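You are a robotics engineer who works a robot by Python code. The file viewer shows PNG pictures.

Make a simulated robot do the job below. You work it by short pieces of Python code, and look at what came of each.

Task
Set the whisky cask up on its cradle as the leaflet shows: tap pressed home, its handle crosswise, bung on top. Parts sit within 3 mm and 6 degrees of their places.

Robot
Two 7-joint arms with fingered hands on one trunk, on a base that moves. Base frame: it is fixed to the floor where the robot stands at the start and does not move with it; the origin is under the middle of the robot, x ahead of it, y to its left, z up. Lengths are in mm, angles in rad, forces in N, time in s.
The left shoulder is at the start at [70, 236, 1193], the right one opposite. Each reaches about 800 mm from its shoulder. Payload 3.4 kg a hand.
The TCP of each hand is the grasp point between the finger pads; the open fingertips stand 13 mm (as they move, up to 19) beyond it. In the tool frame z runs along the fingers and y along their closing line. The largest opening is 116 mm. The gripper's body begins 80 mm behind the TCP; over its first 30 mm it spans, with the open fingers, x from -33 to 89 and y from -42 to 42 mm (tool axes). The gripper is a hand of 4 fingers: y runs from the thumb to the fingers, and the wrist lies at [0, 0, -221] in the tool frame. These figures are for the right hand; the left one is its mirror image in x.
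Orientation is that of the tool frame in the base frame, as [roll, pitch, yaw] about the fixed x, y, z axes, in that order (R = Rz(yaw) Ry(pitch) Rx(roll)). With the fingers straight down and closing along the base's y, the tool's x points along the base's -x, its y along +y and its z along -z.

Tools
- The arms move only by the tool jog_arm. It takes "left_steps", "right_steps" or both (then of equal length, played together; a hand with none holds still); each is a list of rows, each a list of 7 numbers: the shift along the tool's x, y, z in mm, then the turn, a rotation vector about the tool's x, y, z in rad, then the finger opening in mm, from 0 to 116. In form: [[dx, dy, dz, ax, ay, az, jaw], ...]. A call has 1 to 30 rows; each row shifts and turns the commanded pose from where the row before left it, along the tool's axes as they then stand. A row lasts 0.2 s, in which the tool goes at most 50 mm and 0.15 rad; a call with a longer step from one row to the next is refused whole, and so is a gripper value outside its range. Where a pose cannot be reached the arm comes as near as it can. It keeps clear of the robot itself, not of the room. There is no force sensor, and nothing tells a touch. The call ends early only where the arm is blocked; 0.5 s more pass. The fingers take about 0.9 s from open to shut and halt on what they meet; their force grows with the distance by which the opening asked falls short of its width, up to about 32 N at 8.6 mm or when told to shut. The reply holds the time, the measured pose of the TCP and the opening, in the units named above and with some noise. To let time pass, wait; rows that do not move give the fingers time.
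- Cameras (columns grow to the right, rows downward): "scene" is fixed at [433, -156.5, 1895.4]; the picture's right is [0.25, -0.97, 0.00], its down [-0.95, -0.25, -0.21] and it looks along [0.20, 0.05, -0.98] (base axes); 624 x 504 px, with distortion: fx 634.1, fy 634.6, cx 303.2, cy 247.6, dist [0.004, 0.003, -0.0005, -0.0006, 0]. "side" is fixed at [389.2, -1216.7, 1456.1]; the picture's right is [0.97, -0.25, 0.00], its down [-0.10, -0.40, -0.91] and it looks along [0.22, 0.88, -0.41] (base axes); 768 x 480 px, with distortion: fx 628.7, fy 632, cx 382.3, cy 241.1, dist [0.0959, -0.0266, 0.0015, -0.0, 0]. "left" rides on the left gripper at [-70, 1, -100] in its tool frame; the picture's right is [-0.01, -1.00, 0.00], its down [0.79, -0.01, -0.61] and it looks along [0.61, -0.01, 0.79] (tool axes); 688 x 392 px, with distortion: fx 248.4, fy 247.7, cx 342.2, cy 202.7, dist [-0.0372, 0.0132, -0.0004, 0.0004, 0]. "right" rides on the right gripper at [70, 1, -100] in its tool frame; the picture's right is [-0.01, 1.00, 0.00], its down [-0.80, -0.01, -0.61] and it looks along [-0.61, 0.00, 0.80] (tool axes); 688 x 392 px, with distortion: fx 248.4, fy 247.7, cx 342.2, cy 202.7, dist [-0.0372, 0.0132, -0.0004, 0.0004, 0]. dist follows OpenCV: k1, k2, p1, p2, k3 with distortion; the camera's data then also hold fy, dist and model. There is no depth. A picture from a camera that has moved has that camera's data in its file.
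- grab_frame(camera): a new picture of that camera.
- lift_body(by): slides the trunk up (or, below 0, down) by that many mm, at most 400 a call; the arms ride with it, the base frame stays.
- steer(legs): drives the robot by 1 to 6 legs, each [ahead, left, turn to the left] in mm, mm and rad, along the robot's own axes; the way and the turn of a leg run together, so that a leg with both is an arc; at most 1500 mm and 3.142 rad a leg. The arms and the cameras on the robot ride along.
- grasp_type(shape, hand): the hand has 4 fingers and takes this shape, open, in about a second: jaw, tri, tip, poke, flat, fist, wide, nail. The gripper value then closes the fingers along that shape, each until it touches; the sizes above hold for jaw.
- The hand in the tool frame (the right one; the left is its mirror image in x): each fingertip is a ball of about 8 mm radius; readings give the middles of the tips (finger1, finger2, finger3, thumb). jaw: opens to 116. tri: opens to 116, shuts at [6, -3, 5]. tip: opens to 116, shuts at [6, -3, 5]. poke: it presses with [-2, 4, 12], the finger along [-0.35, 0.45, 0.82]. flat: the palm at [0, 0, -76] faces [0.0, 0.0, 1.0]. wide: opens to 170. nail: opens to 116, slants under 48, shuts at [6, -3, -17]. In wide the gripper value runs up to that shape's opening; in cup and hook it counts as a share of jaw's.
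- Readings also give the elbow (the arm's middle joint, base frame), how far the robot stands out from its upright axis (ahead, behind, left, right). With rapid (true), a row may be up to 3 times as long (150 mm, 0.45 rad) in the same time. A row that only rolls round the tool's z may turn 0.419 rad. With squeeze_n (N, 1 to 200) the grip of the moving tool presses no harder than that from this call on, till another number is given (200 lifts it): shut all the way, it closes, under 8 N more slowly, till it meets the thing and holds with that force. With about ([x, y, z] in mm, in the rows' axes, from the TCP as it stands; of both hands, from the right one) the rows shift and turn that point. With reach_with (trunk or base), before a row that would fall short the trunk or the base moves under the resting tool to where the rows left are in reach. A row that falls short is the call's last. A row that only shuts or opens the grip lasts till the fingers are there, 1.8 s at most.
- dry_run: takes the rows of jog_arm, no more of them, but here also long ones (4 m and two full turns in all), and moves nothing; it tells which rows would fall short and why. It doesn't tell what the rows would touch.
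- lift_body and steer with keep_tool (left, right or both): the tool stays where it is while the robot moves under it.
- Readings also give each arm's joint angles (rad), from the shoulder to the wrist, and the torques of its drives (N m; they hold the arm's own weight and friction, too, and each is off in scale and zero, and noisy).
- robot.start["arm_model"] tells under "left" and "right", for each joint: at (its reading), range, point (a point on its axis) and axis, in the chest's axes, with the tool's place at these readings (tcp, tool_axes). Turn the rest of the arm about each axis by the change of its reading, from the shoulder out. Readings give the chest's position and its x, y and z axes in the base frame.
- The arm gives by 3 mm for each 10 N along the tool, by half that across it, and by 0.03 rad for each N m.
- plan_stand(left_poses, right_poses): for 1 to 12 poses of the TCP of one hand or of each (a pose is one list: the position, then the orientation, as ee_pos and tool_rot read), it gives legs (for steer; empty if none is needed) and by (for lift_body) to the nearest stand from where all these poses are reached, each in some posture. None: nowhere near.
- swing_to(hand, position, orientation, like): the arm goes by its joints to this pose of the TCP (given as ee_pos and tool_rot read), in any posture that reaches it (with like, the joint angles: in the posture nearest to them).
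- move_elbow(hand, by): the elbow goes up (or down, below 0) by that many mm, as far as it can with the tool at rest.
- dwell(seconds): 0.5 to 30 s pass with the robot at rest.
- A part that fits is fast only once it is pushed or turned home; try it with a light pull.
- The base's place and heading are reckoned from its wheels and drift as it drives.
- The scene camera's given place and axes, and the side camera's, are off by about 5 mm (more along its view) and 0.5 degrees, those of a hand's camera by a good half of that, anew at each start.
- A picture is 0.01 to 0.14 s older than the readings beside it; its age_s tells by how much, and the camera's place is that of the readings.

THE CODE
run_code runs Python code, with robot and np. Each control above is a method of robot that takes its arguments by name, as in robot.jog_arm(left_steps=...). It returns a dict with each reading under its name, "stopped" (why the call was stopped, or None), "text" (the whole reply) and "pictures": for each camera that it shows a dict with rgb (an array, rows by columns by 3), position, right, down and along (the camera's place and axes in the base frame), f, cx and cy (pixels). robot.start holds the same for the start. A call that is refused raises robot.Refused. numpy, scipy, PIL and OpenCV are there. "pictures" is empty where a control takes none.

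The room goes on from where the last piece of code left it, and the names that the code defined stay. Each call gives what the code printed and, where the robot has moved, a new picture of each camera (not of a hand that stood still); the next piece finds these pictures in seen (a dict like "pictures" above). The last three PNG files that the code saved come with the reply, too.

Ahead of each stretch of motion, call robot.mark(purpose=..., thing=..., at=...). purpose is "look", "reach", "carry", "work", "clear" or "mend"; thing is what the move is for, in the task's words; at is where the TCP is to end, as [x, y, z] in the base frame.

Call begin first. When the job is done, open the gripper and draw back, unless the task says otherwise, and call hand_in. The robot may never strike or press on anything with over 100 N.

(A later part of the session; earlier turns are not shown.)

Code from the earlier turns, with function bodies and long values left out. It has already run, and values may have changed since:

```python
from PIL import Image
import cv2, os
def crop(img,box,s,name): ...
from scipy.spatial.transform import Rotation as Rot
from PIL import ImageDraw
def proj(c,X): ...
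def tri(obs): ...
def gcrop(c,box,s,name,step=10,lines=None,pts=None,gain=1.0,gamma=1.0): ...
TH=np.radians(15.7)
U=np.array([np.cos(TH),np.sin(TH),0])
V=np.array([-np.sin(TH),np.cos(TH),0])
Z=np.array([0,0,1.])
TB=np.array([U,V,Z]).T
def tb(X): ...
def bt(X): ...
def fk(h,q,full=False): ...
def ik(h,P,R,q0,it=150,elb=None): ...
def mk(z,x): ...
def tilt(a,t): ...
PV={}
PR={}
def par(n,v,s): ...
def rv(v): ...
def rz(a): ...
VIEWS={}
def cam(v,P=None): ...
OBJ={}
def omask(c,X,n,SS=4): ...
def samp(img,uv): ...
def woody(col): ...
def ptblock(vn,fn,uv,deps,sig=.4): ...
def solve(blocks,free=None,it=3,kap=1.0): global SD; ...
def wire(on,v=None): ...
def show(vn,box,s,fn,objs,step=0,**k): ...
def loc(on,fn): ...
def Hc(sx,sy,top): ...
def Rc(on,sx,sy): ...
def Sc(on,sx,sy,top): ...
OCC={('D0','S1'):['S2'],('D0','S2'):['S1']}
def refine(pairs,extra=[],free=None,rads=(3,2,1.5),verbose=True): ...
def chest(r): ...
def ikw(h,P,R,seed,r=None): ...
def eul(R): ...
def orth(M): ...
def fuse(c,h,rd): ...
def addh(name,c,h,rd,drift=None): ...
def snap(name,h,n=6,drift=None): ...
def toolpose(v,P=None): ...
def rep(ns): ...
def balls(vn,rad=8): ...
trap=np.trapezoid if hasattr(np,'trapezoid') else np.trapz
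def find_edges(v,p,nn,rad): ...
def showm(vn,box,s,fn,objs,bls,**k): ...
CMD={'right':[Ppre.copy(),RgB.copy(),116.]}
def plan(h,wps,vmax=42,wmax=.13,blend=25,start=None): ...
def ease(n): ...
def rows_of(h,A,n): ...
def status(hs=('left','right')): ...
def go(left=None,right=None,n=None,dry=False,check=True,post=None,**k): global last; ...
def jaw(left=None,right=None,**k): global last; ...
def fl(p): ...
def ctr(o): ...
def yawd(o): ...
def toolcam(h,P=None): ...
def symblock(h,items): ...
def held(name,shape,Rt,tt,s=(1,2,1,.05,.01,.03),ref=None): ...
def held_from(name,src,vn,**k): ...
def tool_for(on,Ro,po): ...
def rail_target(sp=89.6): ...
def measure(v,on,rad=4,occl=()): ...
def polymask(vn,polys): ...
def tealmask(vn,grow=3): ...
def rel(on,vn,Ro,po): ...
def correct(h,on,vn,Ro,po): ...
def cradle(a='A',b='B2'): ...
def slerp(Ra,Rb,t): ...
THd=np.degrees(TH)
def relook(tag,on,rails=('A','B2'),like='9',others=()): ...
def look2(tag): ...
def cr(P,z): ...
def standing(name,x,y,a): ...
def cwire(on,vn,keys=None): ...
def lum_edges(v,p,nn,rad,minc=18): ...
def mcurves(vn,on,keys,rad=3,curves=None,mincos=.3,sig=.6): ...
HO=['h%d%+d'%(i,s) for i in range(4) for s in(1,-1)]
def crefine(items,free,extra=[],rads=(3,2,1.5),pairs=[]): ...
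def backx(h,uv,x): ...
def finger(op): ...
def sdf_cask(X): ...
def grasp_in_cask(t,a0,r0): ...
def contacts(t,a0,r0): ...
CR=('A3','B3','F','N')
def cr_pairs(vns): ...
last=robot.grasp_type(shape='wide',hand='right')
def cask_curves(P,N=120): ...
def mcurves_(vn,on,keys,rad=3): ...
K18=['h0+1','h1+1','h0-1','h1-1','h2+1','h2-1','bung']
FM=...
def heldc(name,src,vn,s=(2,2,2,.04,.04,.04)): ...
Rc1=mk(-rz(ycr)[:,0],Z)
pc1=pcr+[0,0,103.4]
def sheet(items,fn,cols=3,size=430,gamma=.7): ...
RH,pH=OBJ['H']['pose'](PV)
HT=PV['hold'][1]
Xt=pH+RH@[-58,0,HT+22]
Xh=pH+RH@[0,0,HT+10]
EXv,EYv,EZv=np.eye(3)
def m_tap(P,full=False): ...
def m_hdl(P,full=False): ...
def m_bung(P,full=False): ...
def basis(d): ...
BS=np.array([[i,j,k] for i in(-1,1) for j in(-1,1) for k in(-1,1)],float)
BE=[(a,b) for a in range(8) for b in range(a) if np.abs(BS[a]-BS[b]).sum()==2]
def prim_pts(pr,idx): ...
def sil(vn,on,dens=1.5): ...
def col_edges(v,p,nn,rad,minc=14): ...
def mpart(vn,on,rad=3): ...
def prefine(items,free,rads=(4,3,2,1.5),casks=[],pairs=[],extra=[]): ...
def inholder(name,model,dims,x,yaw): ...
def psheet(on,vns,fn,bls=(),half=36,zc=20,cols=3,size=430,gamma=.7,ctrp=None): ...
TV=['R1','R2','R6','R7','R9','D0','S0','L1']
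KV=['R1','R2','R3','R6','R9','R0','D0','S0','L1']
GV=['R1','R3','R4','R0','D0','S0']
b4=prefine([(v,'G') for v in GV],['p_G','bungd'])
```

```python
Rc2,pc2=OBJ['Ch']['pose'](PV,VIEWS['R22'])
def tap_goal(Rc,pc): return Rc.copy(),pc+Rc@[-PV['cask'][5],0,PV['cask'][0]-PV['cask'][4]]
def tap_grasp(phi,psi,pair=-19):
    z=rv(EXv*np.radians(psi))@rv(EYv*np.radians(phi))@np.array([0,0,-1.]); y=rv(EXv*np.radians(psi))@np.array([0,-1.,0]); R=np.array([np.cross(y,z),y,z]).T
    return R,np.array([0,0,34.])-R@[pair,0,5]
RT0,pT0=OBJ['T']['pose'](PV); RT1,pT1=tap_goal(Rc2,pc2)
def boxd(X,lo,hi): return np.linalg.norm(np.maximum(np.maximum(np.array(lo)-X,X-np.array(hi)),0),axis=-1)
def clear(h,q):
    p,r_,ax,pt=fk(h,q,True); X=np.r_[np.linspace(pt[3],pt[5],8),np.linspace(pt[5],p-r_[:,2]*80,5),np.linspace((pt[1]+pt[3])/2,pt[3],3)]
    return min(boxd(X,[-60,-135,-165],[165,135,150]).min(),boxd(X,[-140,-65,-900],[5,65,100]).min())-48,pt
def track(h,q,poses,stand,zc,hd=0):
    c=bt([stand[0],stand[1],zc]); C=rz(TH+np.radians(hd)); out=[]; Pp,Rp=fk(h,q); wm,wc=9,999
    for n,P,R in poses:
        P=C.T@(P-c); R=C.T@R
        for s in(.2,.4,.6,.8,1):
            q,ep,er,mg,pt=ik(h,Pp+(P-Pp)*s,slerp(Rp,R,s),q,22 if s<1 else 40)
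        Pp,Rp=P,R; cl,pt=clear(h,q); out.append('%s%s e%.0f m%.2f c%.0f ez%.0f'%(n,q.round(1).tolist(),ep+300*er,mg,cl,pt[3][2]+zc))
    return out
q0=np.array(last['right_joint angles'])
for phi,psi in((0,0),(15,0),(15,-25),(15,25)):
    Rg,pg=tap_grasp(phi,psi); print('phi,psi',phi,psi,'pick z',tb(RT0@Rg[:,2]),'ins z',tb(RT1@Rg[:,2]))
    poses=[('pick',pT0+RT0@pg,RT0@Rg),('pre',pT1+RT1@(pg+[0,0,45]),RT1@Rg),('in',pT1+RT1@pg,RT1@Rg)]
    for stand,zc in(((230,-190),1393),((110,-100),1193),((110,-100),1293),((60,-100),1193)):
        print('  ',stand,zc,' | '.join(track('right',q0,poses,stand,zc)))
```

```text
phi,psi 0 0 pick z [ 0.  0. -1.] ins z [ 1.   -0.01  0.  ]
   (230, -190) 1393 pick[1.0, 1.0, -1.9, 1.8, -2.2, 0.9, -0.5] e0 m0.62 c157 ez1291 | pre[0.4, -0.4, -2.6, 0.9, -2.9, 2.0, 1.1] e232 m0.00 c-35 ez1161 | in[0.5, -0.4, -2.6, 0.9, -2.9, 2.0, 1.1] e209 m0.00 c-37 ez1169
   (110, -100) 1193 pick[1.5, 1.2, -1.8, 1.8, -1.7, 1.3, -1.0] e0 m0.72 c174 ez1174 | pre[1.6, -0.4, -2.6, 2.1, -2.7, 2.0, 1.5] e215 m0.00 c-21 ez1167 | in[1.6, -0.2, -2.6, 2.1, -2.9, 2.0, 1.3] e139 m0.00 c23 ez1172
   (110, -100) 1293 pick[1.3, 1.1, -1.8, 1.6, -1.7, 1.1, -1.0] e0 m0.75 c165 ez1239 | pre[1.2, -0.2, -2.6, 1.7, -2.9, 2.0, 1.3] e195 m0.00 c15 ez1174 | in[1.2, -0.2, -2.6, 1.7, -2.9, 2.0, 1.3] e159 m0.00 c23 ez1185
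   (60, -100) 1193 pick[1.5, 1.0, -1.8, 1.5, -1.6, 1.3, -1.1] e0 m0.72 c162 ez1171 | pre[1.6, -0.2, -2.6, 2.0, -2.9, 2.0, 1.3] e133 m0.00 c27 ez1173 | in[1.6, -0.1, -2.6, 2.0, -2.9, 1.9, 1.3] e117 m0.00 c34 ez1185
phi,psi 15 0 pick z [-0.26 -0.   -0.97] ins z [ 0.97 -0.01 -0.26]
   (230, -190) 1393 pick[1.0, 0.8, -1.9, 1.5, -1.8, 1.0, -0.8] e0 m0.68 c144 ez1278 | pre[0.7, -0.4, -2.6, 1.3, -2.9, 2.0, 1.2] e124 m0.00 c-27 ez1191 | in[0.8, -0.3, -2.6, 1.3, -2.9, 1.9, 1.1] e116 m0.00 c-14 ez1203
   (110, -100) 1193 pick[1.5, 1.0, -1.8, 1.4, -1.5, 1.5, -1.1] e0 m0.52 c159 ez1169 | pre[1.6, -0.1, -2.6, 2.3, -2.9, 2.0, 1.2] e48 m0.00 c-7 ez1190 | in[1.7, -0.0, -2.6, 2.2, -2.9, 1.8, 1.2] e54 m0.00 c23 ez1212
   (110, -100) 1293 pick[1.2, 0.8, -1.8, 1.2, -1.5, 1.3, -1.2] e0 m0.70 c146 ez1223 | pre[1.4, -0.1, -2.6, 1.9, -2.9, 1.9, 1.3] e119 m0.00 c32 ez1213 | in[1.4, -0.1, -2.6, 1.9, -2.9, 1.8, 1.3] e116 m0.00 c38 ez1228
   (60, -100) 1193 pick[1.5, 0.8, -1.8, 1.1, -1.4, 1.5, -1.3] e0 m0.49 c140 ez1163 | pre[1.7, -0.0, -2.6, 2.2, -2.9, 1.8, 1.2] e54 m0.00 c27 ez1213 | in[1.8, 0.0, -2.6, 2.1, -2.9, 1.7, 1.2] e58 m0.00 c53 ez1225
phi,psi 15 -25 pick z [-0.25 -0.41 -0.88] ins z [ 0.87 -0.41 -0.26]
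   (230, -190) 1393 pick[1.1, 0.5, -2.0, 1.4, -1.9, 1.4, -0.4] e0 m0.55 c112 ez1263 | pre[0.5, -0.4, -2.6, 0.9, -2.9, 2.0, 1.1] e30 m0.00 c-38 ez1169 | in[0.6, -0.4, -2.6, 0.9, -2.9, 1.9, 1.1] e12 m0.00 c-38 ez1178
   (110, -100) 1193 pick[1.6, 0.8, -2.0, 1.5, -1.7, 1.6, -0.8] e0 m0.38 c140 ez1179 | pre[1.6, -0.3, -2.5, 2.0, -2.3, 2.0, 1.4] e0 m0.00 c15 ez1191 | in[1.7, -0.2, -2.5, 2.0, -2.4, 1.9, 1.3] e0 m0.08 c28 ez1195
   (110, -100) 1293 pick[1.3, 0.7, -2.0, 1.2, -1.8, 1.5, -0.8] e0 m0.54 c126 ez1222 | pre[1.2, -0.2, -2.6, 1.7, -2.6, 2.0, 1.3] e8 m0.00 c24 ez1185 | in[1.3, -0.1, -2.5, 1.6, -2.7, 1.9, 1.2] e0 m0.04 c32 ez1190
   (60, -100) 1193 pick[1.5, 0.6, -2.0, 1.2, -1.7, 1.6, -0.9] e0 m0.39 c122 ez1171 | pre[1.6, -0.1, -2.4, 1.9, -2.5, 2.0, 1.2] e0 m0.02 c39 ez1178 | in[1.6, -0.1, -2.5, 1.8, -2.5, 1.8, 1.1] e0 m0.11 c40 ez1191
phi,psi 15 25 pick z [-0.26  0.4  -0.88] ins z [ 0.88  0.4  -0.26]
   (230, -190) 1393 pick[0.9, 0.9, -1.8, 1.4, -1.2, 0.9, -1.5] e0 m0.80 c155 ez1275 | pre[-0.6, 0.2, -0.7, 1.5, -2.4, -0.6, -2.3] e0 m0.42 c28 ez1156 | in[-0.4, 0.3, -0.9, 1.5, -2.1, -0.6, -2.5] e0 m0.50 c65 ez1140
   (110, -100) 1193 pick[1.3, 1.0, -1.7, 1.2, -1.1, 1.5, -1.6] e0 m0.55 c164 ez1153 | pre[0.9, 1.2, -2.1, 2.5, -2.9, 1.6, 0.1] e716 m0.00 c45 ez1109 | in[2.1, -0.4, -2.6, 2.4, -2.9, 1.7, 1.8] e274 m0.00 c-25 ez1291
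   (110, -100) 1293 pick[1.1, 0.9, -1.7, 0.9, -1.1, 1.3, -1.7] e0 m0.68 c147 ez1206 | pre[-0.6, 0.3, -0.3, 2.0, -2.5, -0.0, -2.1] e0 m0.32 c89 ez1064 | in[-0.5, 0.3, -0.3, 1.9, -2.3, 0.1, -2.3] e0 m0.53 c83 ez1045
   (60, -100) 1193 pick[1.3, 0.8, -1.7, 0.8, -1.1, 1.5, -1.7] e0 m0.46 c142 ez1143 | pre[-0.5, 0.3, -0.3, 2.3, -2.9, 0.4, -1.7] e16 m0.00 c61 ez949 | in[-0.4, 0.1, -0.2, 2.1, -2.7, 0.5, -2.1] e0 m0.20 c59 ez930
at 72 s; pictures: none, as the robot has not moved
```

```python
for phi,psi in((35,0),(45,0),(35,15),(45,12)):
    Rg,pg=tap_grasp(phi,psi,19); print('phi,psi',phi,psi,'pick z',tb(RT0@Rg[:,2]),'ins z',tb(RT1@Rg[:,2]))
    poses=[('pick',pT0+RT0@pg,RT0@Rg),('up',pT0+RT0@pg+[0,0,45],RT0@Rg),('pre',pT1+RT1@(pg+[0,0,42]),RT1@Rg),('in',pT1+RT1@pg,RT1@Rg)]
    for stand,zc in(((230,-190),1293),((230,-190),1353),((170,-190),1293)):
        print('  ',stand,zc,' | '.join(track('right',q0,poses,stand,zc)))
```

```text
phi,psi 35 0 pick z [-0.57 -0.01 -0.82] ins z [ 0.82 -0.01 -0.57]
   (230, -190) 1293 pick[1.2, 0.9, -1.9, 1.7, -1.4, 1.5, -0.8] e0 m0.54 c151 ez1220 | up[1.3, 1.0, -1.8, 1.8, -1.4, 1.6, -0.8] e0 m0.44 c158 ez1235 | pre[1.1, -0.2, -2.5, 1.9, -2.9, 1.9, 1.1] e0 m0.01 c8 ez1150 | in[1.2, -0.2, -2.5, 1.9, -2.9, 1.8, 1.0] e0 m0.01 c20 ez1170
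   (230, -190) 1353 pick[1.1, 0.8, -1.9, 1.5, -1.5, 1.4, -0.9] e0 m0.63 c140 ez1248 | up[1.1, 0.9, -1.8, 1.6, -1.5, 1.5, -0.9] e0 m0.52 c150 ez1263 | pre[1.0, -0.3, -2.6, 1.7, -2.9, 1.8, 1.1] e35 m0.00 c9 ez1183 | in[1.0, -0.2, -2.6, 1.7, -2.9, 1.7, 1.1] e25 m0.00 c14 ez1200
   (170, -190) 1293 pick[1.2, 0.7, -1.9, 1.4, -1.4, 1.5, -1.0] e0 m0.48 c135 ez1216 | up[1.3, 0.8, -1.8, 1.5, -1.3, 1.6, -0.9] e0 m0.40 c142 ez1236 | pre[1.2, -0.2, -2.5, 1.9, -2.9, 1.8, 1.0] e0 m0.00 c24 ez1176 | in[1.3, -0.1, -2.5, 1.9, -2.9, 1.7, 1.0] e0 m0.00 c34 ez1192
phi,psi 45 0 pick z [-0.7  -0.01 -0.71] ins z [ 0.71 -0.01 -0.71]
   (230, -190) 1293 pick[1.2, 0.8, -1.9, 1.4, -1.3, 1.6, -1.0] e0 m0.41 c138 ez1209 | up[1.3, 0.8, -1.9, 1.6, -1.2, 1.7, -0.9] e0 m0.35 c146 ez1231 | pre[1.2, -0.1, -2.4, 2.0, -2.8, 1.8, 1.0] e0 m0.07 c1 ez1165 | in[1.3, -0.1, -2.4, 2.0, -2.8, 1.7, 1.0] e0 m0.11 c12 ez1191
   (230, -190) 1353 pick[1.1, 0.6, -1.9, 1.2, -1.3, 1.5, -1.1] e0 m0.47 c125 ez1234 | up[1.1, 0.8, -1.8, 1.4, -1.3, 1.6, -1.0] e0 m0.41 c136 ez1256 | pre[1.0, -0.2, -2.5, 1.8, -2.9, 1.7, 1.0] e0 m0.00 c23 ez1196 | in[1.1, -0.1, -2.5, 1.8, -2.9, 1.6, 1.0] e0 m0.00 c31 ez1211
   (170, -190) 1293 pick[1.2, 0.6, -1.9, 1.1, -1.2, 1.7, -1.1] e0 m0.33 c118 ez1202 | up[1.3, 0.7, -1.9, 1.3, -1.2, 1.7, -1.0] e0 m0.29 c127 ez1230 | pre[1.2, -0.0, -2.4, 2.0, -2.8, 1.7, 0.9] e0 m0.05 c21 ez1185 | in[1.3, 0.0, -2.4, 1.9, -2.8, 1.5, 0.9] e0 m0.09 c39 ez1206
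phi,psi 35 15 pick z [-0.57  0.2  -0.79] ins z [ 0.79  0.21 -0.57]
   (230, -190) 1293 pick[1.2, 1.0, -1.8, 1.6, -1.3, 1.4, -1.2] e0 m0.61 c160 ez1218 | up[1.2, 1.1, -1.7, 1.7, -1.3, 1.5, -1.1] e0 m0.50 c166 ez1230 | pre[1.3, -0.3, -2.6, 2.1, -2.9, 1.8, 1.1] e76 m0.00 c-11 ez1191 | in[1.4, -0.3, -2.6, 2.0, -2.9, 1.7, 1.1] e71 m0.00 c-2 ez1215
   (230, -190) 1353 pick[1.0, 0.9, -1.8, 1.4, -1.3, 1.3, -1.2] e0 m0.69 c149 ez1247 | up[1.0, 1.0, -1.7, 1.6, -1.3, 1.4, -1.2] e0 m0.59 c158 ez1261 | pre[1.1, -0.3, -2.6, 1.8, -2.9, 1.7, 1.2] e129 m0.00 c3 ez1216 | in[1.2, -0.3, -2.6, 1.8, -2.9, 1.6, 1.1] e122 m0.00 c10 ez1233
   (170, -190) 1293 pick[1.2, 0.8, -1.8, 1.3, -1.2, 1.5, -1.3] e0 m0.52 c144 ez1210 | up[1.2, 0.9, -1.7, 1.5, -1.2, 1.6, -1.2] e0 m0.45 c151 ez1228 | pre[1.4, -0.3, -2.6, 2.0, -2.9, 1.6, 1.1] e69 m0.00 c7 ez1223 | in[1.5, -0.2, -2.6, 2.0, -2.9, 1.5, 1.1] e67 m0.00 c24 ez1241
phi,psi 45 12 pick z [-0.71  0.14 -0.69] ins z [ 0.69  0.14 -0.71]
   (230, -190) 1293 pick[1.2, 0.8, -1.8, 1.4, -1.2, 1.6, -1.2] e0 m0.44 c145 ez1206 | up[1.2, 0.9, -1.8, 1.6, -1.2, 1.6, -1.1] e0 m0.37 c153 ez1226 | pre[1.3, -0.2, -2.5, 2.1, -2.9, 1.7, 1.0] e0 m0.00 c-6 ez1194 | in[1.4, -0.1, -2.5, 2.1, -2.9, 1.6, 1.0] e1 m0.00 c10 ez1217
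   (230, -190) 1353 pick[1.0, 0.7, -1.8, 1.2, -1.2, 1.5, -1.3] e0 m0.50 c131 ez1232 | up[1.1, 0.8, -1.8, 1.4, -1.2, 1.6, -1.2] e0 m0.44 c143 ez1253 | pre[1.1, -0.2, -2.6, 1.9, -2.9, 1.6, 1.0] e50 m0.00 c17 ez1224 | in[1.2, -0.2, -2.6, 1.9, -2.9, 1.5, 1.0] e41 m0.00 c26 ez1242
   (170, -190) 1293 pick[1.2, 0.6, -1.8, 1.1, -1.2, 1.7, -1.3] e0 m0.34 c124 ez1198 | up[1.3, 0.7, -1.9, 1.2, -1.1, 1.7, -1.2] e0 m0.30 c134 ez1224 | pre[1.4, -0.1, -2.5, 2.1, -2.9, 1.5, 0.9] e1 m0.00 c16 ez1224 | in[1.5, -0.0, -2.5, 2.0, -2.9, 1.4, 0.9] e2 m0.00 c38 ez1239
at 72 s; pictures: none, as the robot has not moved
```

```python
RK0,pK0=OBJ['K']['pose'](PV); RG0,pG0=OBJ['G']['pose'](PV)
def pinch(R,P,pair=19): return P-R@[pair,0,5],R
def hold_pose(t=20):
    Rg,pg=grasp_in_cask(t,0,12); R=Rc2@Rg@np.diag([-1,-1,1.]); return pc2+Rc2@pg,R
RH20=mk(tilt(THd,20),U); RV=mk(-Z,U)
for stand,zc in(((120,-160),1193),((120,-160),1243),((90,-160),1193)):
    print(stand,zc)
    for phi in(30,40):
        Rg,pg=tap_grasp(phi,0,19)
        poses=[('pick',pT0+RT0@pg,RT0@Rg),('up',pT0+RT0@pg+[0,0,40],RT0@Rg),('pre',pT1+RT1@(pg+[0,0,42]),RT1@Rg),('in',pT1+RT1@pg,RT1@Rg)]
        print('  ',phi,' | '.join(track('right',q0,poses,stand,zc)))
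    poses=[('hdl',*pinch(RH20,pK0+[0,0,14])),('hdlP',*pinch(RH20,pT1+RT1@[26,0,34])),('bung',*pinch(RV,pG0+[0,0,9])),('bungP',*pinch(RV,pc2+[0,0,90]))]
    print('  ',' | '.join(track('right',q0,poses,stand,zc)))
    p,R=hold_pose(); print('  ',' | '.join(track('left',np.array(last['left_joint angles']),[('pre',p+[0,0,100],R),('hold',p,R)],stand,zc)))
```

```text
(120, -160) 1193
   30 pick[1.5, 0.8, -1.9, 1.4, -1.3, 1.7, -1.0] e0 m0.34 c145 ez1170 | up[1.6, 0.9, -1.9, 1.5, -1.2, 1.7, -1.0] e0 m0.29 c148 ez1191 | pre[1.6, -0.0, -2.4, 2.2, -2.8, 1.8, 1.0] e0 m0.10 c-6 ez1168 | in[1.7, -0.0, -2.4, 2.1, -2.7, 1.7, 1.0] e0 m0.12 c25 ez1194
   40 pick[1.5, 0.7, -1.9, 1.2, -1.2, 1.8, -1.1] e0 m0.21 c130 ez1163 | up[1.6, 0.7, -2.0, 1.3, -1.1, 1.8, -1.1] e0 m0.18 c133 ez1190 | pre[1.6, 0.1, -2.3, 2.3, -2.7, 1.7, 0.8] e0 m0.15 c-13 ez1170 | in[1.7, 0.1, -2.3, 2.2, -2.7, 1.5, 0.8] e0 m0.21 c26 ez1202
   hdl[1.3, 1.5, -1.9, 2.2, -2.2, 0.9, -0.7] e0 m0.34 c189 ez1176 | hdlP[1.4, 0.5, -1.7, 2.1, -2.1, 1.5, 0.1] e0 m0.40 c108 ez1158 | bung[1.3, 1.4, -1.7, 1.8, -1.7, 1.2, -1.1] e0 m0.70 c185 ez1171 | bungP[1.7, 0.3, -1.6, 1.4, -1.5, 1.6, -0.5] e0 m0.45 c87 ez1222
   pre[1.7, 0.1, -1.6, 1.4, -1.8, 1.5, -0.2] e0 m0.54 c65 ez1226 | hold[1.6, 0.1, -1.8, 1.4, -1.9, 1.3, -0.2] e0 m0.51 c62 ez1187
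(120, -160) 1243
   30 pick[1.4, 0.8, -1.8, 1.3, -1.3, 1.6, -1.1] e0 m0.42 c139 ez1195 | up[1.5, 0.8, -1.8, 1.4, -1.3, 1.7, -1.0] e0 m0.35 c144 ez1214 | pre[1.4, -0.1, -2.5, 2.0, -2.8, 1.8, 1.1] e0 m0.02 c23 ez1182 | in[1.5, -0.0, -2.5, 2.0, -2.9, 1.6, 1.0] e0 m0.00 c47 ez1195
   40 pick[1.4, 0.6, -1.9, 1.1, -1.2, 1.7, -1.2] e0 m0.27 c122 ez1184 | up[1.5, 0.7, -1.9, 1.2, -1.2, 1.8, -1.1] e0 m0.23 c128 ez1210 | pre[1.4, 0.1, -2.4, 2.1, -2.8, 1.6, 0.9] e0 m0.05 c19 ez1186 | in[1.5, 0.1, -2.4, 2.0, -2.8, 1.5, 0.9] e0 m0.09 c47 ez1208
   hdl[1.2, 1.4, -1.9, 2.1, -2.3, 0.8, -0.6] e0 m0.45 c186 ez1213 | hdlP[1.3, 0.5, -1.8, 2.0, -2.3, 1.4, 0.1] e0 m0.47 c106 ez1170 | bung[1.2, 1.3, -1.7, 1.7, -1.7, 1.1, -1.1] e0 m0.80 c182 ez1205 | bungP[1.6, 0.3, -1.6, 1.4, -1.6, 1.5, -0.5] e0 m0.49 c87 ez1239
   pre[1.6, 0.1, -1.6, 1.5, -1.9, 1.4, -0.2] e0 m0.54 c65 ez1244 | hold[1.4, 0.1, -1.8, 1.4, -2.0, 1.2, -0.2] e0 m0.49 c59 ez1203
(90, -160) 1193
   30 pick[1.5, 0.7, -1.9, 1.3, -1.3, 1.7, -1.1] e0 m0.32 c134 ez1167 | up[1.6, 0.8, -1.9, 1.3, -1.2, 1.7, -1.1] e0 m0.27 c137 ez1191 | pre[1.6, 0.0, -2.4, 2.2, -2.8, 1.7, 1.0] e0 m0.06 c16 ez1174 | in[1.7, 0.0, -2.4, 2.1, -2.8, 1.6, 0.9] e0 m0.08 c50 ez1194
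   40 pick[1.5, 0.6, -1.9, 0.9, -1.2, 1.8, -1.2] e0 m0.16 c116 ez1156 | up[1.6, 0.6, -2.0, 1.0, -1.1, 1.9, -1.2] e0 m0.14 c120 ez1185 | pre[1.6, 0.2, -2.3, 2.2, -2.7, 1.6, 0.8] e0 m0.13 c14 ez1171 | in[1.6, 0.2, -2.3, 2.1, -2.7, 1.5, 0.7] e0 m0.17 c55 ez1194
   hdl[1.4, 1.4, -1.8, 2.1, -2.1, 0.9, -0.7] e0 m0.45 c186 ez1172 | hdlP[1.5, 0.5, -1.7, 2.0, -2.1, 1.4, 0.0] e0 m0.50 c107 ez1160 | bung[1.3, 1.3, -1.7, 1.7, -1.7, 1.2, -1.2] e0 m0.78 c181 ez1166 | bungP[1.7, 0.2, -1.6, 1.2, -1.5, 1.6, -0.6] e0 m0.44 c78 ez1220
   pre[1.7, 0.1, -1.6, 1.3, -1.8, 1.4, -0.4] e0 m0.49 c59 ez1221 | hold[1.5, 0.1, -1.8, 1.3, -1.9, 1.3, -0.3] e0 m0.47 c57 ez1181
at 72 s; pictures: none, as the robot has not moved
```

```python
for phi in(35,42):
    Rg,pg=tap_grasp(phi,0,19)
    print(phi,' | '.join(track('right',q0,[('pick',pT0+RT0@pg,RT0@Rg),('up',pT0+RT0@pg+[0,0,45],RT0@Rg)],(230,-190),1193)))
for stand,zc in(((50,-190),1193),((20,-190),1193),((40,-140),1193)):
    print(stand,zc)
    for phi in(35,42):
        Rg,pg=tap_grasp(phi,0,19)
        poses=[('pre',pT1+RT1@(pg+[0,0,42]),RT1@Rg),('in',pT1+RT1@pg,RT1@Rg)]
        print('  ',phi,' | '.join(track('right',q0,poses,stand,zc)))
    poses=[('hdl',*pinch(RH20,pK0+[0,0,14])),('hdlP',*pinch(RH20,pT1+RT1@[26,0,34])),('bung',*pinch(RH20,pG0+[0,0,9])),('bungP',*pinch(RH20,pc2+[0,0,90]))]
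    print('  ',' | '.join(track('right',q0,poses,stand,zc)))
    p,R=hold_pose(23); print('  ',' | '.join(track('left',np.array(last['left_joint angles']),[('pre',p+[0,0,100],R),('hold',p,R)],stand,zc)))
```

```text
35 pick[1.5, 1.0, -1.9, 1.9, -1.3, 1.6, -0.8] e0 m0.38 c163 ez1166 | up[1.6, 1.1, -1.8, 1.9, -1.2, 1.7, -0.7] e0 m0.30 c166 ez1184
42 pick[1.5, 0.9, -1.9, 1.8, -1.2, 1.7, -0.8] e0 m0.31 c156 ez1163 | up[1.6, 1.0, -1.9, 1.8, -1.1, 1.8, -0.8] e0 m0.25 c159 ez1185
(50, -190) 1193
   35 pre[1.6, 0.1, -2.3, 2.0, -2.7, 1.5, 0.8] e0 m0.14 c48 ez1178 | in[1.6, 0.1, -2.3, 1.9, -2.7, 1.4, 0.7] e0 m0.15 c63 ez1184
   42 pre[1.6, 0.2, -2.2, 2.0, -2.6, 1.5, 0.7] e0 m0.23 c57 ez1179 | in[1.6, 0.2, -2.2, 1.9, -2.6, 1.4, 0.6] e0 m0.25 c72 ez1183
   hdl[1.4, 1.3, -1.8, 1.9, -2.1, 1.0, -0.7] e0 m0.56 c178 ez1165 | hdlP[1.5, 0.4, -1.7, 1.8, -2.1, 1.4, -0.1] e0 m0.64 c91 ez1164 | bung[1.3, 1.4, -1.7, 1.9, -2.0, 0.9, -0.9] e0 m0.65 c183 ez1165 | bungP[1.6, 0.2, -1.6, 1.4, -1.8, 1.4, -0.4] e0 m0.60 c77 ez1206
   pre[1.6, 0.1, -1.6, 1.2, -1.9, 1.4, -0.5] e0 m0.54 c65 ez1214 | hold[1.5, 0.1, -1.7, 1.2, -1.9, 1.2, -0.4] e0 m0.52 c63 ez1174
(20, -190) 1193
   35 pre[1.6, 0.1, -2.2, 1.9, -2.7, 1.5, 0.7] e0 m0.12 c65 ez1174 | in[1.6, 0.1, -2.2, 1.8, -2.7, 1.4, 0.6] e0 m0.13 c67 ez1177
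   42 pre[1.6, 0.2, -2.2, 2.0, -2.6, 1.4, 0.6] e0 m0.22 c74 ez1175 | in[1.6, 0.2, -2.1, 1.8, -2.6, 1.3, 0.5] e0 m0.24 c75 ez1175
   hdl[1.4, 1.2, -1.8, 1.8, -2.0, 0.9, -0.7] e0 m0.69 c173 ez1163 | hdlP[1.5, 0.3, -1.7, 1.7, -2.0, 1.3, -0.1] e0 m0.67 c87 ez1164 | bung[1.3, 1.3, -1.7, 1.7, -1.9, 0.9, -1.0] e0 m0.78 c179 ez1159 | bungP[1.6, 0.2, -1.6, 1.2, -1.8, 1.4, -0.5] e0 m0.57 c68 ez1204
   pre[1.6, 0.1, -1.6, 1.0, -1.8, 1.4, -0.6] e0 m0.46 c55 ez1210 | hold[1.5, 0.0, -1.7, 1.0, -1.9, 1.2, -0.5] e0 m0.44 c52 ez1168
(40, -140) 1193
   35 pre[1.6, 0.3, -2.3, 2.1, -2.8, 1.5, 0.8] e0 m0.02 c57 ez1182 | in[1.6, 0.3, -2.3, 2.0, -2.8, 1.4, 0.7] e0 m0.04 c85 ez1187
   42 pre[1.6, 0.4, -2.2, 2.1, -2.7, 1.4, 0.6] e0 m0.11 c66 ez1176 | in[1.6, 0.4, -2.2, 2.0, -2.7, 1.3, 0.5] e0 m0.14 c97 ez1177
   hdl[1.4, 1.3, -1.8, 1.8, -2.0, 0.9, -0.9] e0 m0.67 c182 ez1168 | hdlP[1.5, 0.5, -1.7, 1.9, -2.1, 1.4, -0.1] e0 m0.65 c111 ez1161 | bung[1.2, 1.4, -1.7, 1.7, -1.9, 0.8, -1.1] e0 m0.79 c184 ez1165 | bungP[1.6, 0.4, -1.6, 1.4, -1.8, 1.4, -0.5] e0 m0.61 c94 ez1201
   pre[1.6, -0.1, -1.6, 1.0, -1.8, 1.4, -0.5] e0 m0.32 c37 ez1213 | hold[1.5, -0.1, -1.7, 0.9, -1.9, 1.2, -0.5] e0 m0.30 c34 ez1167
at 72 s; pictures: none, as the robot has not moved
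```

```python
p,R,j=CMD['right']
Rgt,pgt=tap_grasp(42,0,19); RP=RT0@Rgt; PP=pT0+RT0@pgt
robot.mark(purpose='clear',thing='cask',at=fl(p+[0,0,100]))
go(right=[(p+[0,0,1],R,142)],n=5)
snap('R23','right'); tealmask('R23',2); polymask('R23',FM)
p,R,j=CMD['right']
robot.mark(purpose='reach',thing='tap',at=fl(PP))
go(right=[(p+[0,0,115],R,142),(PP-RP[:,2]*110+[0,0,40]+V*25,slerp(R,RP,.85),50),(PP-RP[:,2]*28+[1,0,0],RP,42)],blend=25)
print(last['right_fingertips'])
snap('R24','right'); tealmask('R24',2); snap('S24','scene'); snap('D24','side')
def lying(name,R0_,p0_,s=(3,3,3,.05,.05,.05)):
    par('p_'+name,np.zeros(6),s); OBJ[name]=dict(deps=['p_'+name,'cask','hoop'],pose=lambda P,v=None:(R0_@rv(P['p_'+name][3:]),p0_+R0_@P['p_'+name][:3]))
lying('C2',Rc2,pc2)
b3=crefine([('R23','C2',K18),('S24','C2',HO+['bung']),('D24','C2',HO+['rim','tap'])],['p_C2','n_R23'],rads=(4,2,1.5)); rep(['p_C2']); rel('C2','S24',Rc1,pc1)
showm('S24',(205,170,335,300),8,'a.png',[cwire('C2','S24')]+list(CR),b3,gamma=.7)
b4=prefine([('R24','T'),('R24','K')],['n_R24'],pairs=[('R24','H')]); rep(['n_R24'])
psheet('T',['R24'],'b.png',b4,half=45,cols=1,size=900)
R_,p_=toolpose('R24'); print(R_.T@(pT0+RT0@[0,0,34]-p_),(Rot.from_matrix(R_@RP.T).as_rotvec()@TB).round(4).tolist())
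```

```text
t 74.2 stopped None
right pos [669.9 -20.3 915.6] tb [ 639.41 -200.82  915.6 ] dev [-0.05  0.2   0.09] rot [0.0004, -0.0021, -0.0017] grip 142.5 q [1.58, 0.368, -1.826, 2.107, -2.131, 1.457, 0.269] tq [10.78, -0.2, 6.35, 0.39, -0.3, 0.08, 0.02]
t 79.1 stopped None
right pos [ 650.  -276.6  896.7] tb [ 550.9  -442.17  896.7 ] dev [-2.2   0.04 -1.23] rot [0.003, -0.0012, 0.0004] grip 42.1 q [1.358, 0.972, -1.7, 1.749, -1.232, 1.81, -0.777] tq [9.61, 0.03, 6.36, 0.5, 0.48, 0.39, -0.02]
[[18.8, 28.9, 4.4], [-18.8, 29.3, 4.4], [-19.0, -28.9, 3.9], [18.5, -28.9, 4.2]]
R23/C2:159,0.21 S24/C2:406,0.14 D24/C2:302,0.17
p_C2 [-0.2225, 0.1884, -0.0703, -0.0002, 0.0035, -0.0025] [0.244, 0.16, 0.086, 0.001, 0.002, 0.002]
C2 offset (u,v,z) [-0.04  0.12  0.39] rot [0.0011, 0.0017, -0.001]
R24/T:235,0.29 R24/K:123,0.13 R24/H:120,0.15
n_R24 [-1.2339, -0.2337, -0.531, -0.0031, 0.0004, 0.0015] [0.121, 0.049, 0.065, 0.001, 0.001, 0.001]
[19.39  0.84 30.73] [-0.0003, -0.0011, 0.001]
at 79 s; pictures: scene, right, side, a.png, b.png
```

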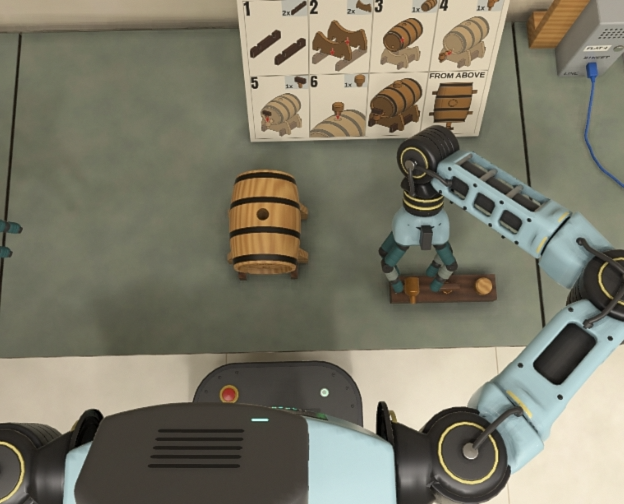

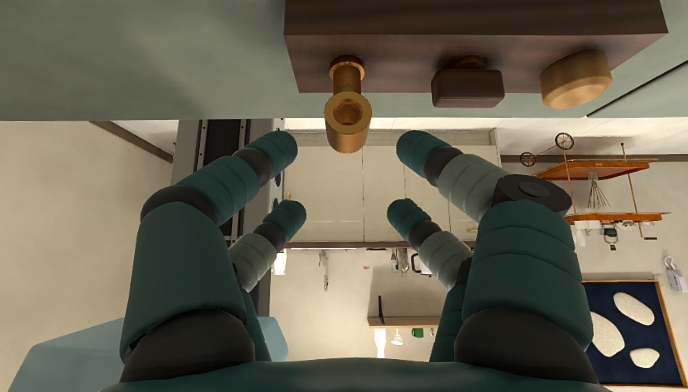

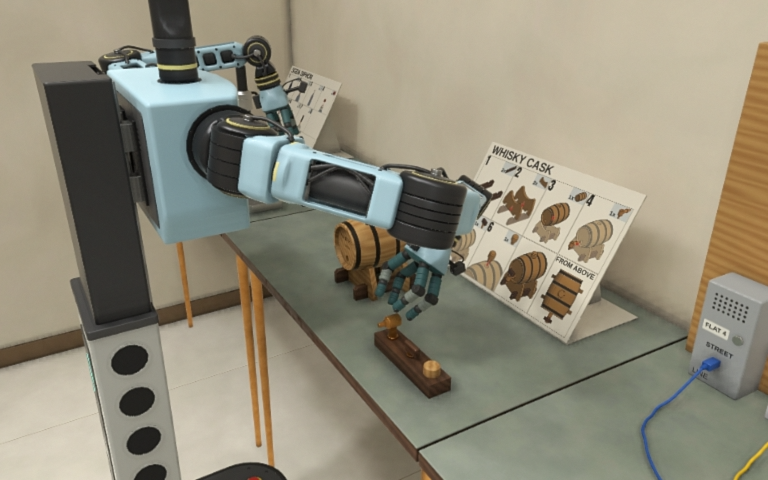

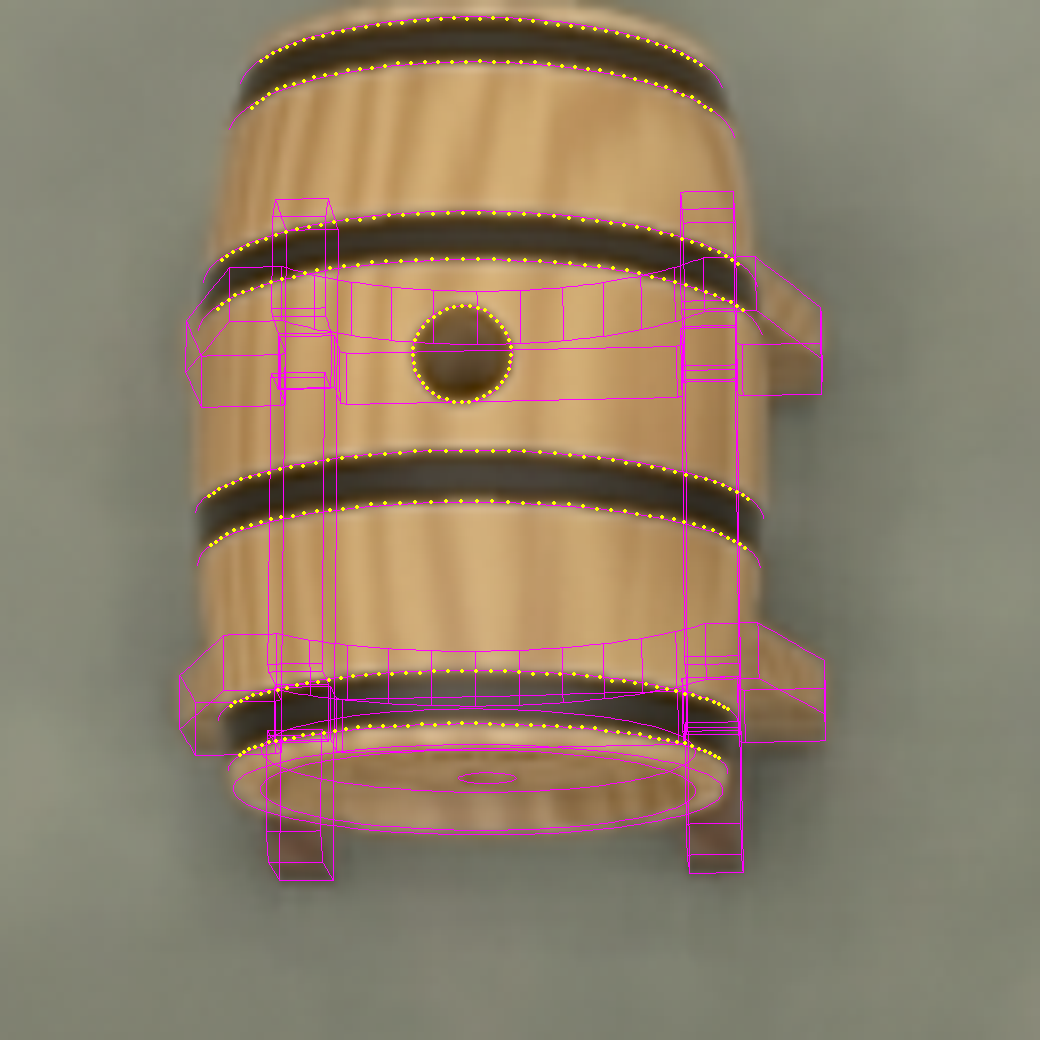

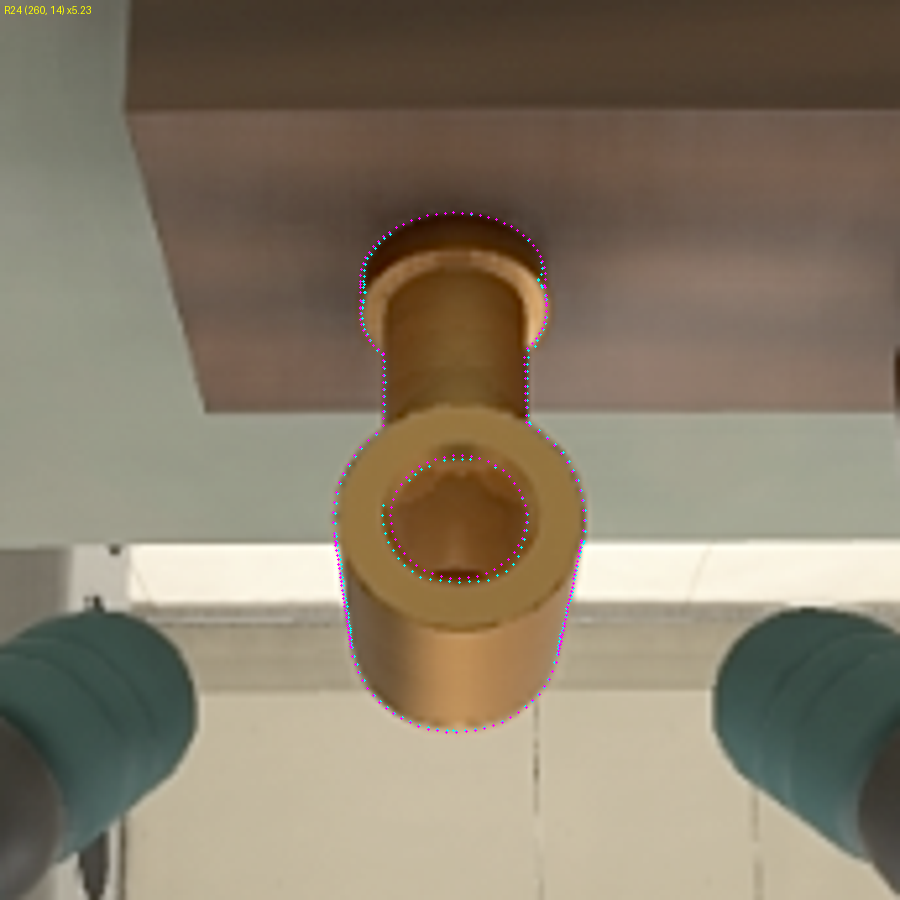

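```python
p,R,j=CMD['right']
go(right=[(p+R@[0.3,0,26.3],R,33)],vmax=14)
snap('R25','right'); tealmask('R25',2)
b4=prefine([('R25','T'),('R25','K')],['n_R25'],pairs=[('R25','H')]); rep(['n_R25'])
R_,p_=toolpose('R25'); e=R_.T@(pT0+RT0@[0,0,34]-p_); print(e,last['right_fingertips'])
if abs(e[0]-19)<1.6 and abs(e[2]-4.3)<1.6:
    go(right=[(CMD['right'][0],R,26)],n=2,post={'right':4},check=False); print(last['right_fingertips'])
    snap('R26','right'); tealmask('R26',2)
    heldc('Th','T','R25',s=(1.5,1.5,1.5,.04,.04,.04)); OBJ['Th']['model']=m_tap; OBJ['Th']['deps']=['h_Th','tapd']
    b4=prefine([('R26','Th')],['h_Th']); rep(['h_Th']); psheet('Th',['R26'],'b.png',b4,half=45,cols=1,size=900)
```

```text
t 80.4 stopped None
right pos [ 634.  -282.1  877.2] tb [ 534.01 -443.14  877.2 ] dev [-1.61 -0.5  -0.94] rot [0.003, -0.0012, 0.0004] grip 31.3 q [1.316, 0.998, -1.719, 1.796, -1.267, 1.756, -0.77] tq [9.5, 1.18, 5.94, 1.03, 0.47, 0.37, -0.01]
R25/T:248,0.29 R25/K:139,0.15 R25/H:95,0.38
n_R25 [-1.2539, -0.4449, -0.5143, -0.0043, 0.0006, 0.0016] [0.085, 0.04, 0.045, 0.001, 0.001, 0.001]
[19.17  0.58  4.17] [[19.4, 23.9, 4.6], [-19.3, 23.6, 4.3], [-18.4, -25.2, 4.9], [17.5, -24.8, 5.5]]
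t 81.8 stopped None
right pos [ 633.2 -281.6  878.8] tb [ 533.38 -442.44  878.8 ] dev [-2.41 -0.    0.66] rot [0.0032, -0.0042, 0.0011] grip 18.5 q [1.318, 1.0, -1.717, 1.798, -1.267, 1.758, -0.768] tq [8.79, 1.09, 5.16, 0.99, 0.13, -0.27, 0.01]
[[19.3, 14.3, 4.0], [-19.0, 4.8, -0.4], [-18.7, -4.3, 0.1], [18.1, -14.6, 3.3]]
R26/Th:172,0.18
h_Th [0.1196, 0.4598, -1.4065, -0.0014, -0.0052, -0.0058] [0.275, 0.056, 0.109, 0.003, 0.004, 0.006]
at 82 s; pictures: scene, right, side, b.png
```

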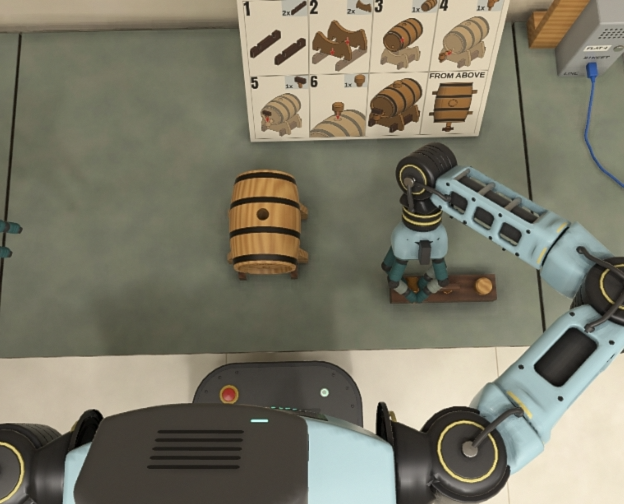

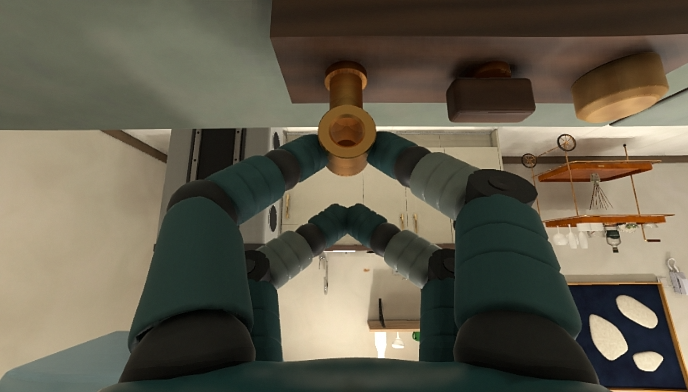

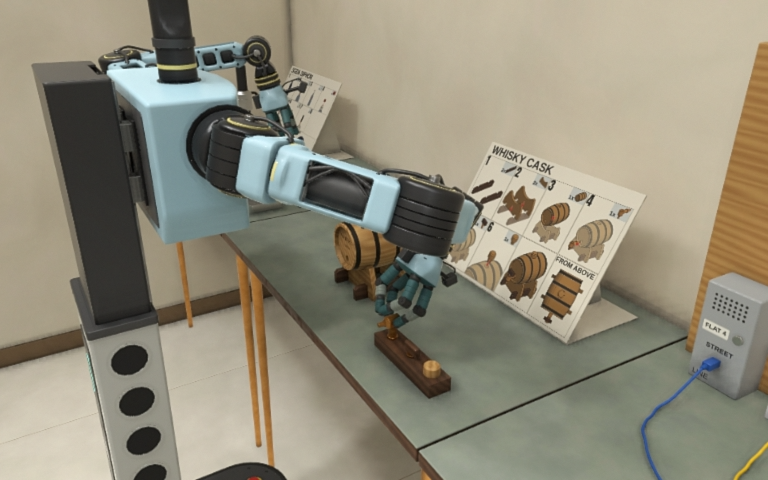

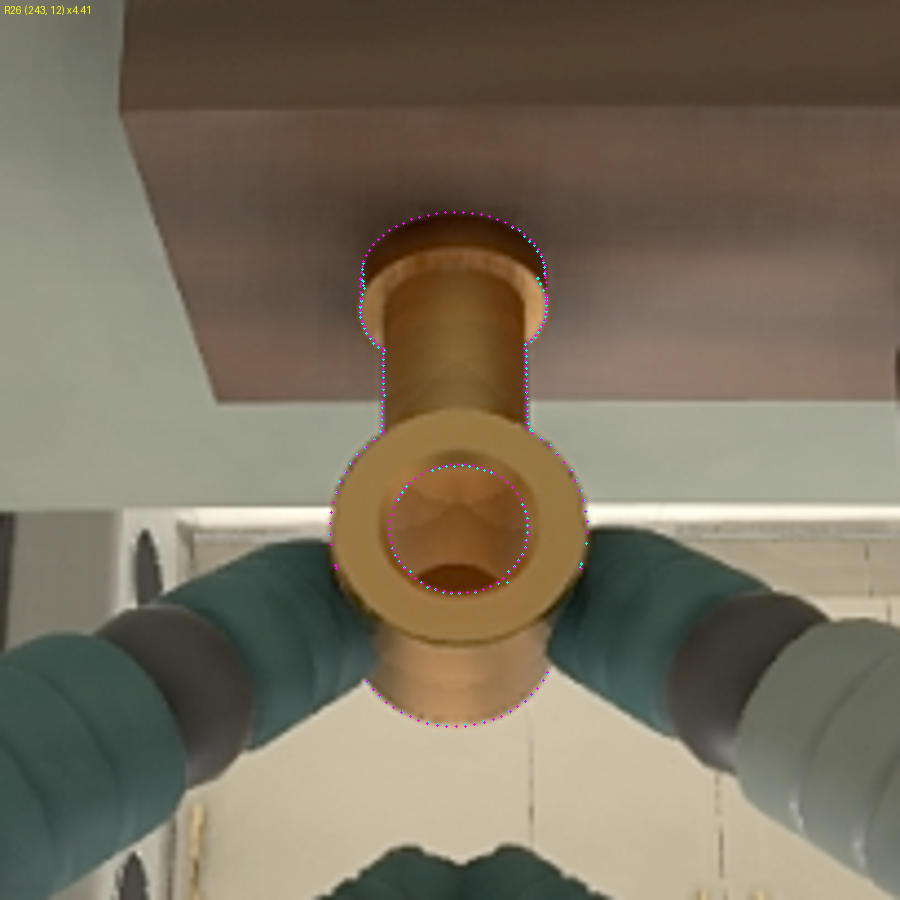

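```python
p,R,j=CMD['right']
robot.mark(purpose='carry',thing='tap',at=fl(pT1+RT1@pgt))
go(right=[(p+[0,0,48],R,j)],vmax=12); print(last['right_fingertips'])
snap('R27','right'); tealmask('R27',2); snap('D27','side'); snap('S27','scene'); VIEWS['D27']['with_right']='R27'
b4=prefine([('R27','Th')],['h_Th']); rep(['h_Th'])
OBJ['Th']['model']=lambda P:m_tap(P,True); OBJ['Th']['deps']=['h_Th','tapd','spig']
psheet('Th',['R27','D27'],'b.png',b4,half=48,cols=2,size=700,zc=12)
```

```text
t 83.8 stopped None
right pos [ 635.7 -280.2  926.7] tb [ 536.16 -441.77  926.7 ] dev [0.09 1.4  0.56] rot [0.0036, -0.0031, 0.0014] grip 4.2 q [1.388, 1.042, -1.662, 1.866, -1.194, 1.85, -0.714] tq [9.6, 0.7, 6.2, 0.85, 0.58, 0.42, 0.02]
[[19.2, 10.1, 5.4], [-19.1, 9.7, 5.3], [-19.6, -8.4, 5.1], [17.9, -10.5, 3.8]]
R27/Th:68,0.46
h_Th [3.473, 1.2922, -3.0344, 0.0144, -0.142, -0.0119] [0.534, 0.06, 0.388, 0.008, 0.012, 0.031]
at 84 s; pictures: scene, right, side, b.png
```

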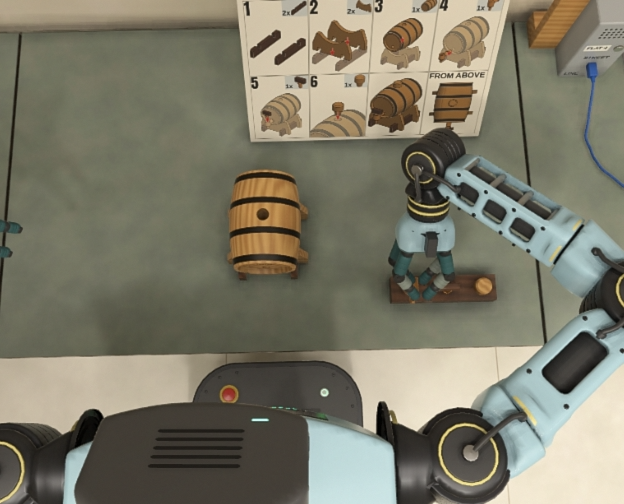

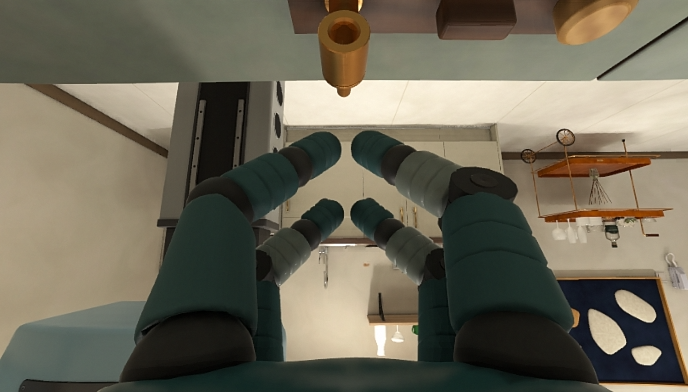

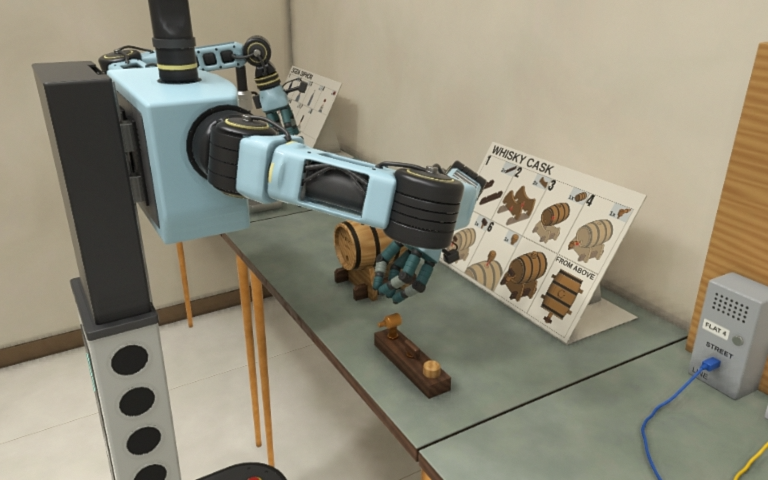

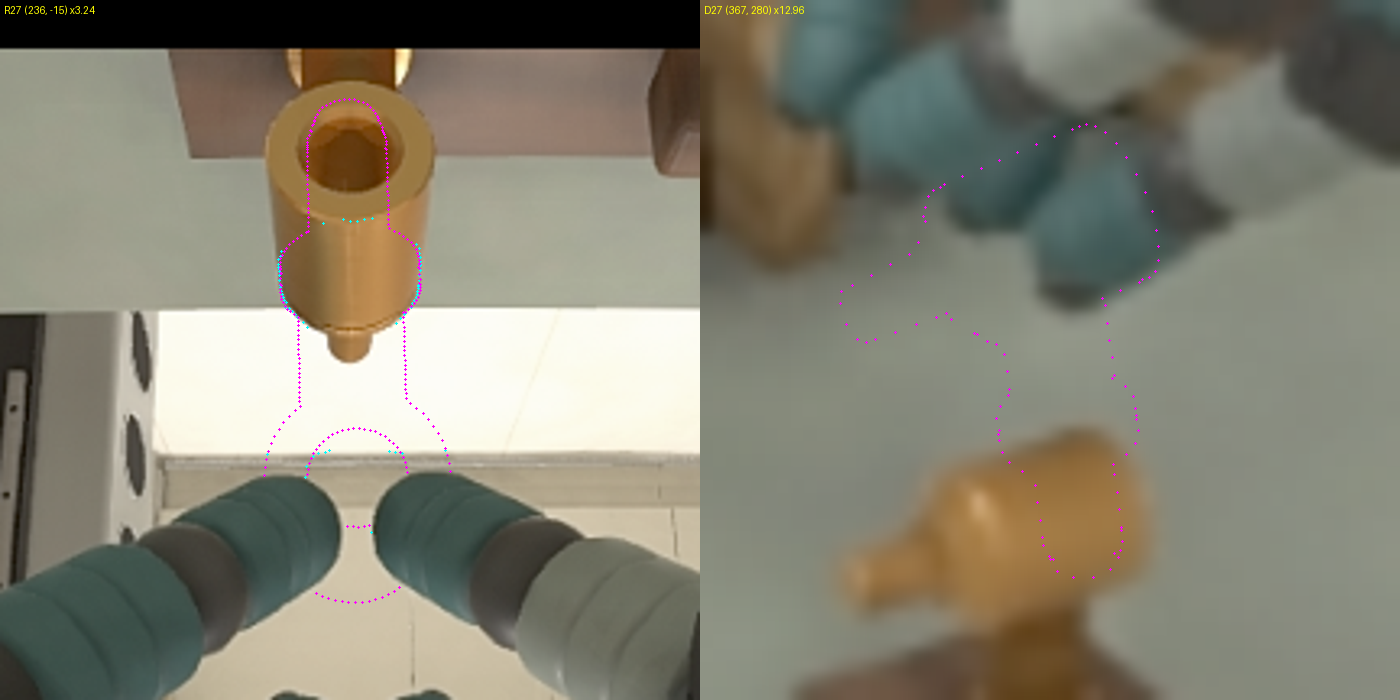

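```python
def diffimg(a,b,box,s,fn):
    A=VIEWS[a]['f32'];B=VIEWS[b]['f32']; k=A[box[1]:box[3],box[0]:box[2]].mean()/B[box[1]:box[3],box[0]:box[2]].mean(); d=np.clip(128+4*(B*k-A),0,255).astype(np.uint8); crop(d,box,s,fn)
diffimg('D17','D27',(365,305,460,405),8,'a.png'); diffimg('S17','S27',(382,262,507,315),8,'b.png')
inholder('T2',m_tap,'tapd',-60.2,1.578); PV['p_T2']=PV['p_T'].copy(); PV['n_R27']=PV['n_R25'].copy()
b4=prefine([('R27','K'),('R27','G')],['n_R27'],pairs=[('R27','H')]); rep(['n_R27'])
b4=prefine([('R27','T2'),('D27','T2')],['p_T2']); rep(['p_T2','p_T'])
gcrop(VIEWS['R26'],(270,90,430,250),7,'c.png',0,gamma=.6,lines=None)
show('R26',(270,90,430,250),7,'c.png',[balls('R26')],gamma=.6)
```

```text
R27/K:84,0.10 R27/G:76,0.04 R27/H:50,0.13
n_R27 [-1.8651, -1.9046, -1.1027, -0.0011, 0.0008, -0.0008] [0.135, 0.111, 0.099, 0.001, 0.001, 0.001]
R27/T2:207,0.25 D27/T2:81,0.26
p_T2 [-60.8224, 0.8251, 1.5755, 0.0164, -0.0004] [0.113, 0.124, 0.002, 0.003, 0.003]
p_T [-60.2751, -0.0188, 1.5783, 0.003, 0.0001]
at 84 s; pictures: a.png, b.png, c.png
```

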